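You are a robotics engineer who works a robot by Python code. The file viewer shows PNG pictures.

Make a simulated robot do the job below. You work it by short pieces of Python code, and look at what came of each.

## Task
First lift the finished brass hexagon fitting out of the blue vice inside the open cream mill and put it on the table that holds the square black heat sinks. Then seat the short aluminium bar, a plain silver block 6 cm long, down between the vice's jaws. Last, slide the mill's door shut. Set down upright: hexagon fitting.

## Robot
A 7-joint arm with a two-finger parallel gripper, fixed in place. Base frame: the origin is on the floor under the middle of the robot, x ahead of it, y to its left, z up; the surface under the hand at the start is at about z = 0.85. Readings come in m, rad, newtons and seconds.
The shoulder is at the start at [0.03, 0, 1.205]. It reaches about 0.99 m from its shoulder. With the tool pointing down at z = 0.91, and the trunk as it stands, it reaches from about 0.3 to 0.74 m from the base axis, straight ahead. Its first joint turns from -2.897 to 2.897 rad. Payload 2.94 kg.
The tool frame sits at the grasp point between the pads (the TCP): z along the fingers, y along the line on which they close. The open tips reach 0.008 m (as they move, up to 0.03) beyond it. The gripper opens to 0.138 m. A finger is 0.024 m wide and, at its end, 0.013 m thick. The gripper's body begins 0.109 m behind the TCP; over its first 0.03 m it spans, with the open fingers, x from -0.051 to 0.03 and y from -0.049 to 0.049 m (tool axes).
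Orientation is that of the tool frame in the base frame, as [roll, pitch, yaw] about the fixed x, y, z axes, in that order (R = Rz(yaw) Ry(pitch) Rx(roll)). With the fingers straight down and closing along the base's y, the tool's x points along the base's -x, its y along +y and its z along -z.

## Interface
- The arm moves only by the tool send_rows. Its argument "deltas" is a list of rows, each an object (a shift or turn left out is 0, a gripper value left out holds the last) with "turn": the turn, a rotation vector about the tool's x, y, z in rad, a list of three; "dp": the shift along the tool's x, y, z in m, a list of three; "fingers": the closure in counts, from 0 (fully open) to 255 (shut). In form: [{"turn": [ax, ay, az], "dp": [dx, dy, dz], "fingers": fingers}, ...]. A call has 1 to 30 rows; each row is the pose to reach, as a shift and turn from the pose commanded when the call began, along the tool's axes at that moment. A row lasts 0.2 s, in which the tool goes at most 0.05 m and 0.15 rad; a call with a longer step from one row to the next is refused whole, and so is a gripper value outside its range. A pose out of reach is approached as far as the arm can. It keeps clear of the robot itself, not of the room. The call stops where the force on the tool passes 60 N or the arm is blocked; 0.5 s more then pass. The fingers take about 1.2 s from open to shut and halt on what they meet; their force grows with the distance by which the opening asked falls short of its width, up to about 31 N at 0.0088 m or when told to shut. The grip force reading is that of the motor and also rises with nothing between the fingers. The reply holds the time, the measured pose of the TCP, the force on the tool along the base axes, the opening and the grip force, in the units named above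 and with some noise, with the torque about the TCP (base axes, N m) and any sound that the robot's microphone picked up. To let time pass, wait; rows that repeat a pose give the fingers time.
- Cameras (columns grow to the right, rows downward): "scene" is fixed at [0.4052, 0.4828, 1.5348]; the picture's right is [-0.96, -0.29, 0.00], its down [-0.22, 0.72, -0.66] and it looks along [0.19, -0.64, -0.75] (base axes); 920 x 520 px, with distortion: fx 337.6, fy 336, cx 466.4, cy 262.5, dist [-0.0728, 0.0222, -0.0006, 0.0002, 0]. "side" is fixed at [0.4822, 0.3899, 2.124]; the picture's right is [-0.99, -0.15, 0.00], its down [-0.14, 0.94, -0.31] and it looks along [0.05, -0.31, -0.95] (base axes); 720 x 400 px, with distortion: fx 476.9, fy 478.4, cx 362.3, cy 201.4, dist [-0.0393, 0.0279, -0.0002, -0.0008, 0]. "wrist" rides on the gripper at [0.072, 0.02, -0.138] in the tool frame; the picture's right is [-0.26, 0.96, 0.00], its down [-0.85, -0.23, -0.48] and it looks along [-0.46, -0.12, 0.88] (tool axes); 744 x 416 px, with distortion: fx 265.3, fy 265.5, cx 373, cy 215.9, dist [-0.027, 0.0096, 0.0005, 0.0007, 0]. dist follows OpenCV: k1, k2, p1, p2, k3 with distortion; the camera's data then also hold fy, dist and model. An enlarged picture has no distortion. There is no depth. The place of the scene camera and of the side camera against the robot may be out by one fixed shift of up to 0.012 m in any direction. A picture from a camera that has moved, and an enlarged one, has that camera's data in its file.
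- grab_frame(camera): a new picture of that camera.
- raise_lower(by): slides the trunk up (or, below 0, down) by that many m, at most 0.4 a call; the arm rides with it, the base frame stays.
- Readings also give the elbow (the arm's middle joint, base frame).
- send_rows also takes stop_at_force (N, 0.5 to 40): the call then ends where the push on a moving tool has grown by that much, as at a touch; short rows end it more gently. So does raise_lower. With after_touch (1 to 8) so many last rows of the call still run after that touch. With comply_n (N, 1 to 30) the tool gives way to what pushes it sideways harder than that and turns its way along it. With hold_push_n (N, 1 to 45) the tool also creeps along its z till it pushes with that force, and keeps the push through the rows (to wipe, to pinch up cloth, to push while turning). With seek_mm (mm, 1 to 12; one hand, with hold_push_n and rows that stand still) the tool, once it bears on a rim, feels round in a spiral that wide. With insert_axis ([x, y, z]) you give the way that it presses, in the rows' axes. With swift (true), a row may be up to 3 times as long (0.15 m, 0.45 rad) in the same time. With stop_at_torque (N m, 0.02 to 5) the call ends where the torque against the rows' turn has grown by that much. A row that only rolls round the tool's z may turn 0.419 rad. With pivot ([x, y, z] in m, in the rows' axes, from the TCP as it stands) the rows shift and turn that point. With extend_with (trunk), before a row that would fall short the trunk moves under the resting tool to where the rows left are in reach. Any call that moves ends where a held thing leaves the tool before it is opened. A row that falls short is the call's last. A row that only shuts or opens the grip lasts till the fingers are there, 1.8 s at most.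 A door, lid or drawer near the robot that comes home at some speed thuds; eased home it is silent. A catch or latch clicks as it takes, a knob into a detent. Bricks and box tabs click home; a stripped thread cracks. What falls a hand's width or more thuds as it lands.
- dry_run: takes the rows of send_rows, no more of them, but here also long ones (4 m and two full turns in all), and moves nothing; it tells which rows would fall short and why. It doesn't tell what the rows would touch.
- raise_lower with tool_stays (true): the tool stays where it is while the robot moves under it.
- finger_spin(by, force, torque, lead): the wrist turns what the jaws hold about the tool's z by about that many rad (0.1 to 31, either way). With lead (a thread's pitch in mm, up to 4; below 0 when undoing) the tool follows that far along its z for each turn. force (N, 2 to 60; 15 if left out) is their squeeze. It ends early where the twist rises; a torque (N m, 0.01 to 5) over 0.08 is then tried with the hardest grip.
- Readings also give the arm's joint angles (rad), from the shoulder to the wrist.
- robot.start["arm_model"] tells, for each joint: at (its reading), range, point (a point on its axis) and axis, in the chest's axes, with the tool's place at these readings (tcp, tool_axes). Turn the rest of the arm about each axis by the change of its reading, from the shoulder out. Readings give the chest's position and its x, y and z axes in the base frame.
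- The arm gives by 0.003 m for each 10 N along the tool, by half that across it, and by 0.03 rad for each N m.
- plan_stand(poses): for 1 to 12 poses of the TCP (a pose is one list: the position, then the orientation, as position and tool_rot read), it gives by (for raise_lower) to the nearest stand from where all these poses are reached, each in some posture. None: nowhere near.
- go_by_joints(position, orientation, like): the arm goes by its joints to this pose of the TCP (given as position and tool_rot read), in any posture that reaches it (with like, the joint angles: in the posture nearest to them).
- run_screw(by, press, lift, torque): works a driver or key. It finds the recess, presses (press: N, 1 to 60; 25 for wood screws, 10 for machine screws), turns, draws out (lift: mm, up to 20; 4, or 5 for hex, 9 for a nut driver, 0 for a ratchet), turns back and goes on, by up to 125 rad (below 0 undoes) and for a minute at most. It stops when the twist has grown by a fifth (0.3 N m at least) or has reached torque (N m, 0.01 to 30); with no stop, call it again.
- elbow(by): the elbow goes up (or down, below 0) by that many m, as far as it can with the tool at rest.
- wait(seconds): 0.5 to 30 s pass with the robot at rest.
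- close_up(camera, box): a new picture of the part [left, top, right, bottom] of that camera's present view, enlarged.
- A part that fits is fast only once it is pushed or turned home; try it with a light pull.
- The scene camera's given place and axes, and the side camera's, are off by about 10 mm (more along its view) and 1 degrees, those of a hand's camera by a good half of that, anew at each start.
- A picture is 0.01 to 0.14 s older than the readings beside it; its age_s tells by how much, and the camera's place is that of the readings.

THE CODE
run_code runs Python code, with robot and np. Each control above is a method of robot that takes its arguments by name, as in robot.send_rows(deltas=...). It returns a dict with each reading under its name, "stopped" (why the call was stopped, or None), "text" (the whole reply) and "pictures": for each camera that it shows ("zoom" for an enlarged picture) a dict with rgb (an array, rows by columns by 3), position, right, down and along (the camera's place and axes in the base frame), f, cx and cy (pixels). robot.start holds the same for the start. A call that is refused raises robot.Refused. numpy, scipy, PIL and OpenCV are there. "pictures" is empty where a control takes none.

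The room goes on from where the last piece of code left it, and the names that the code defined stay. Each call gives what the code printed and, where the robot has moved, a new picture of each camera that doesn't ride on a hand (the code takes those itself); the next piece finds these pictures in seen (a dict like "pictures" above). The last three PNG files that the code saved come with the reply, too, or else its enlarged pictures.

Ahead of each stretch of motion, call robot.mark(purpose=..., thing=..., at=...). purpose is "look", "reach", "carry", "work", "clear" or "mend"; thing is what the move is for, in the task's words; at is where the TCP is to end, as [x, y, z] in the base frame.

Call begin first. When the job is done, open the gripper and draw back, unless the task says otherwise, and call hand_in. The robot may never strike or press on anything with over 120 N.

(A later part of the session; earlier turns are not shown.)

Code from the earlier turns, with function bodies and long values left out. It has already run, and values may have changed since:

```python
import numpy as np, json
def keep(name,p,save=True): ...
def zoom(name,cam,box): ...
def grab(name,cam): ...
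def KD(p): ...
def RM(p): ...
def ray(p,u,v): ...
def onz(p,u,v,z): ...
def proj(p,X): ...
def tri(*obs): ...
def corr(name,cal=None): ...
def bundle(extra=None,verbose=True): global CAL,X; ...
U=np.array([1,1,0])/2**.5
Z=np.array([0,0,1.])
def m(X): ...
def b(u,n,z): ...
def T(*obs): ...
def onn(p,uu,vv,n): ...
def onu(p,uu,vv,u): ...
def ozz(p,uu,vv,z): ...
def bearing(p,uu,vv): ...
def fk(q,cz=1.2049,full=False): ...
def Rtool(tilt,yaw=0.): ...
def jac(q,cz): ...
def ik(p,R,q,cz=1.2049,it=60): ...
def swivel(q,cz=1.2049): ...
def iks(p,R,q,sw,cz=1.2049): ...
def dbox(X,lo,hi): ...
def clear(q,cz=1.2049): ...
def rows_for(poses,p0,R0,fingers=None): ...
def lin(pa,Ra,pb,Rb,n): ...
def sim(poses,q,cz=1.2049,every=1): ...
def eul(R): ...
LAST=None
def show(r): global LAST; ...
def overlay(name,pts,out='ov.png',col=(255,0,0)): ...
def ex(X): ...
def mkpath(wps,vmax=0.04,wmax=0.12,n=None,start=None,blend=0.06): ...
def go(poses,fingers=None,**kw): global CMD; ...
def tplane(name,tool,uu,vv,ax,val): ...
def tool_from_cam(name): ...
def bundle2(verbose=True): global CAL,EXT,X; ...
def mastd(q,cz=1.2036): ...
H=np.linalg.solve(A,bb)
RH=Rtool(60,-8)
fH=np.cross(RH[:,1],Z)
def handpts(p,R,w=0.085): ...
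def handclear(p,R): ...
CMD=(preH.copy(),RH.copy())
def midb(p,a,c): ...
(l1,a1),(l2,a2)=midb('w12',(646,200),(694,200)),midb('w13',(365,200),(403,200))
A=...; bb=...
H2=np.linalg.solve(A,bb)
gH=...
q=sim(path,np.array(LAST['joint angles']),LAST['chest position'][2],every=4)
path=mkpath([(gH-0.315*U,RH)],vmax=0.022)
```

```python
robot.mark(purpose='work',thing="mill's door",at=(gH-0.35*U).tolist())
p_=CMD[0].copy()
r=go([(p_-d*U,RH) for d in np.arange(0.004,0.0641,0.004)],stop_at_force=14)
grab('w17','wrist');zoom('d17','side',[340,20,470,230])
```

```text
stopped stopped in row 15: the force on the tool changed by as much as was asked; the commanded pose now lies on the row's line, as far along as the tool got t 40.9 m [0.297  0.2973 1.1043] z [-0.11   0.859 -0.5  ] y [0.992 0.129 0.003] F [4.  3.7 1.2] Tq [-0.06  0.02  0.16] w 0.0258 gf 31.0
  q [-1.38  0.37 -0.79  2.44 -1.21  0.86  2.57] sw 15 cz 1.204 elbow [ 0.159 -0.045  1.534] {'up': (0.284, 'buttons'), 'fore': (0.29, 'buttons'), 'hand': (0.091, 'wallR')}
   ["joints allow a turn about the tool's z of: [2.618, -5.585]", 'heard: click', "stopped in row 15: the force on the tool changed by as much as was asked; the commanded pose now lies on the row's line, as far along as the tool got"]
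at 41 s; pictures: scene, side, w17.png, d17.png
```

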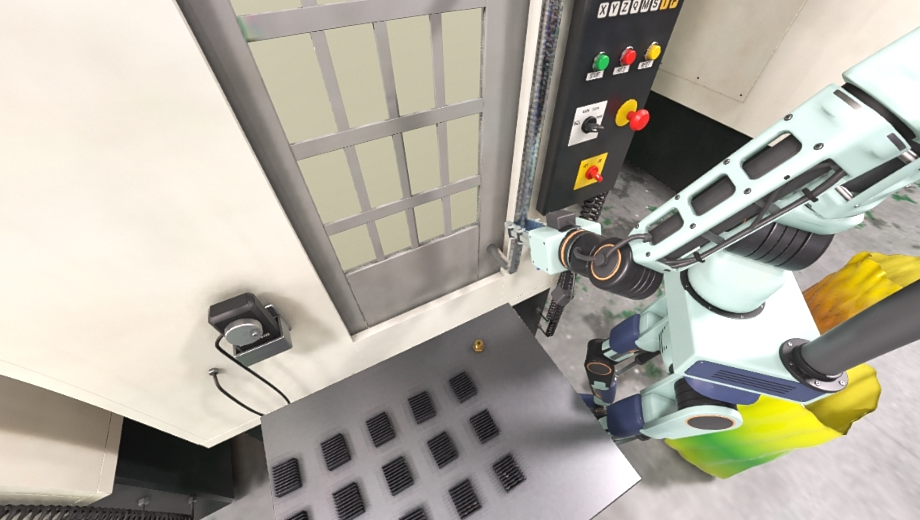

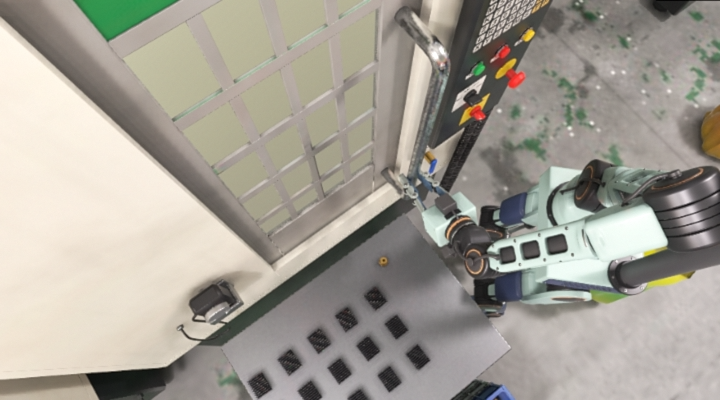

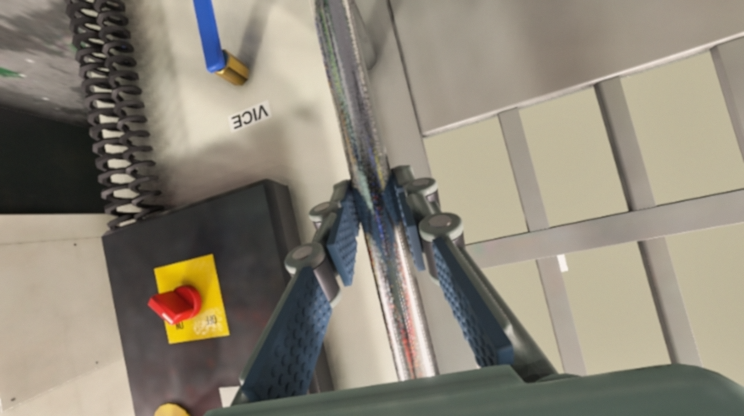

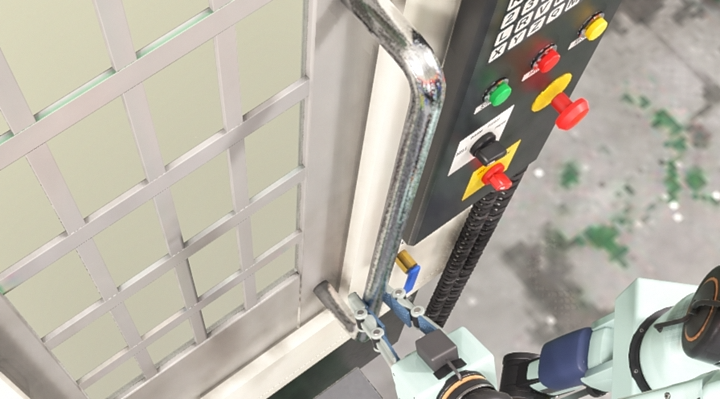

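```python
CMD=(b(0.2965,0.2972,1.104),RH.copy())
back=CMD[0]-0.12*fH+0.03*U+0.04*Z
path=mkpath([(CMD[0]-0.06*fH+0.012*Z,RH),(back,RH)],vmax=0.035)
fing=np.interp(np.arange(len(path)),[0,2,len(path)-1],[110,100,0])
q=sim(path,np.array(LAST['joint angles']),1.204,every=3);print(mastd(q))
t=robot.dry_run(deltas=rows_for(path,*CMD,fing))['text'];print(t)
if 'every row' in t:
    robot.mark(purpose='clear',thing="mill's door",at=back.tolist())
    r=go([CMD],130)
    r=go(path,fing)
    grab('w18','wrist');zoom('s18','scene',[430,220,560,380]);zoom('d18','side',[300,150,460,330])
```

```text
0 [0.298 0.288 1.106] [-1.39  0.36 -0.78  2.42 -1.17  0.89  2.54] sw 15 e 0.0 {'up': (0.284, 'buttons'), 'fore': (0.299, 'buttons'), 'hand': (0.1, 'wallR')}
3 [0.321 0.214 1.128] [-1.53  0.32 -0.68  2.34 -0.96  1.1   2.48] sw 11 e 0.0 {'up': (0.284, 'buttons'), 'fore': (0.351, 'buttons'), 'hand': (0.175, 'panel')}
6 [0.343 0.178 1.144] [-1.57  0.32 -0.64  2.24 -0.87  1.2   2.42] sw 11 e 0.0 {'up': (0.284, 'buttons'), 'fore': (0.368, 'buttons'), 'hand': (0.216, 'panel')}
0.131
every row is in reach
stopped None t 42.5 m [0.2968 0.2972 1.1042] z [-0.11   0.859 -0.5  ] y [0.992 0.129 0.003] F [-0.3 -0.3  0.3] Tq [0.01 0.02 0.02] w 0.0672 gf 0.1
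  q [-1.38  0.37 -0.79  2.44 -1.21  0.86  2.57] sw 15 cz 1.2056 elbow [ 0.163 -0.042  1.532] {'up': (0.284, 'buttons'), 'fore': (0.29, 'buttons'), 'hand': (0.091, 'wallR')}
   ['mean force: [0.08, 0.25, 0.0]', "joints allow a turn about the tool's z of: [2.618, -5.585]"]
stopped None t 44.3 m [0.3421 0.1782 1.1438] z [-0.117  0.857 -0.502] y [0.991 0.136 0.001] F [-0.4  0.9 -0.3] Tq [-0.01  0.01 -0.02] w 0.1378 gf 0.1
  q [-1.52  0.31 -0.58  2.25 -0.89  1.21  2.44] sw 10 cz 1.2055 elbow [ 0.134 -0.057  1.54 ] {'up': (0.284, 'buttons'), 'fore': (0.364, 'buttons'), 'hand': (0.215, 'panel')}
   ["joints allow a turn about the tool's z of: [0.175, -5.585]"]
at 44 s; pictures: scene, side, w18.png, s18.png, d18.png
```

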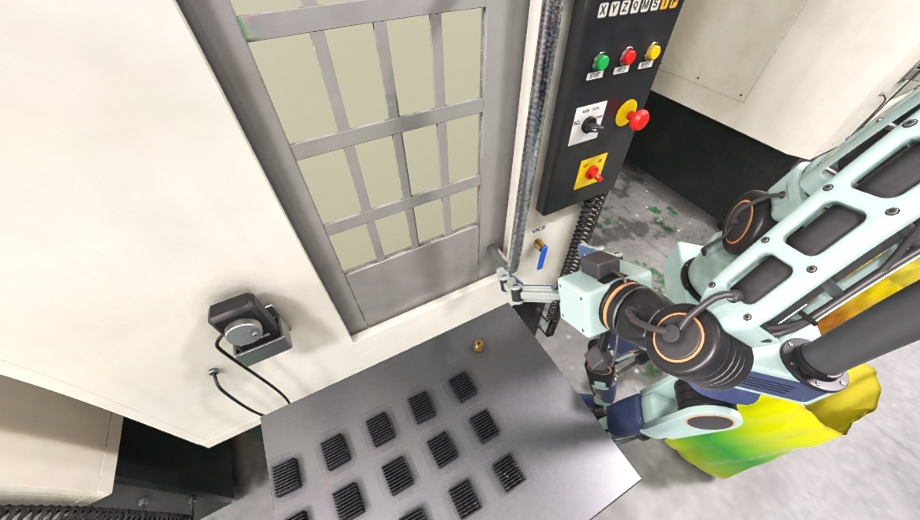

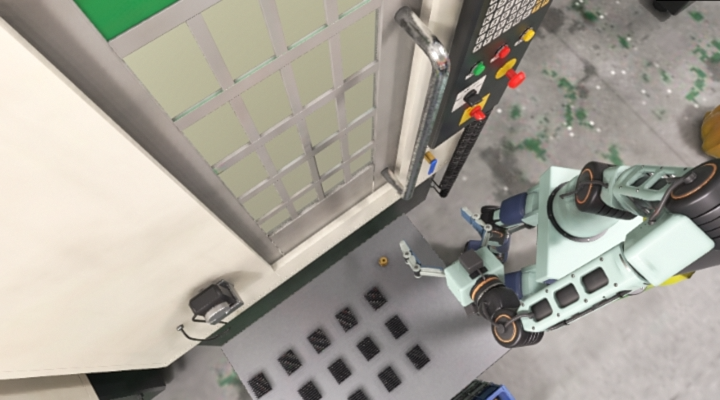

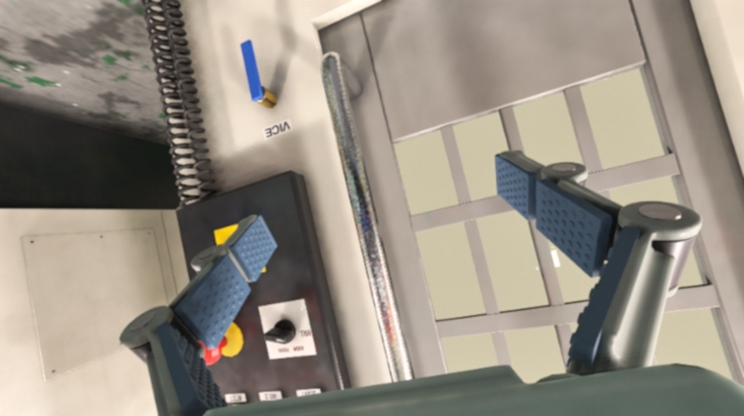

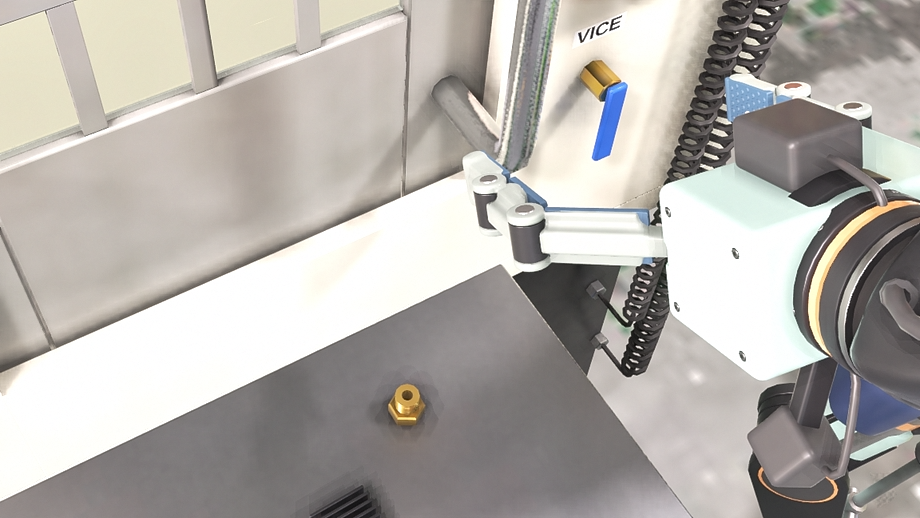

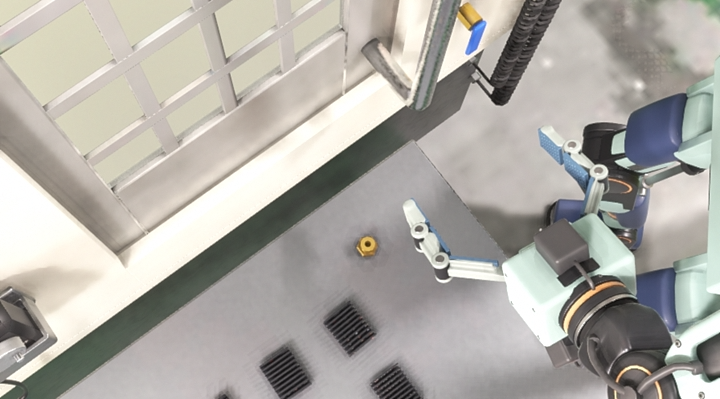

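Request:
hand_in()

```text
Handed in.
```

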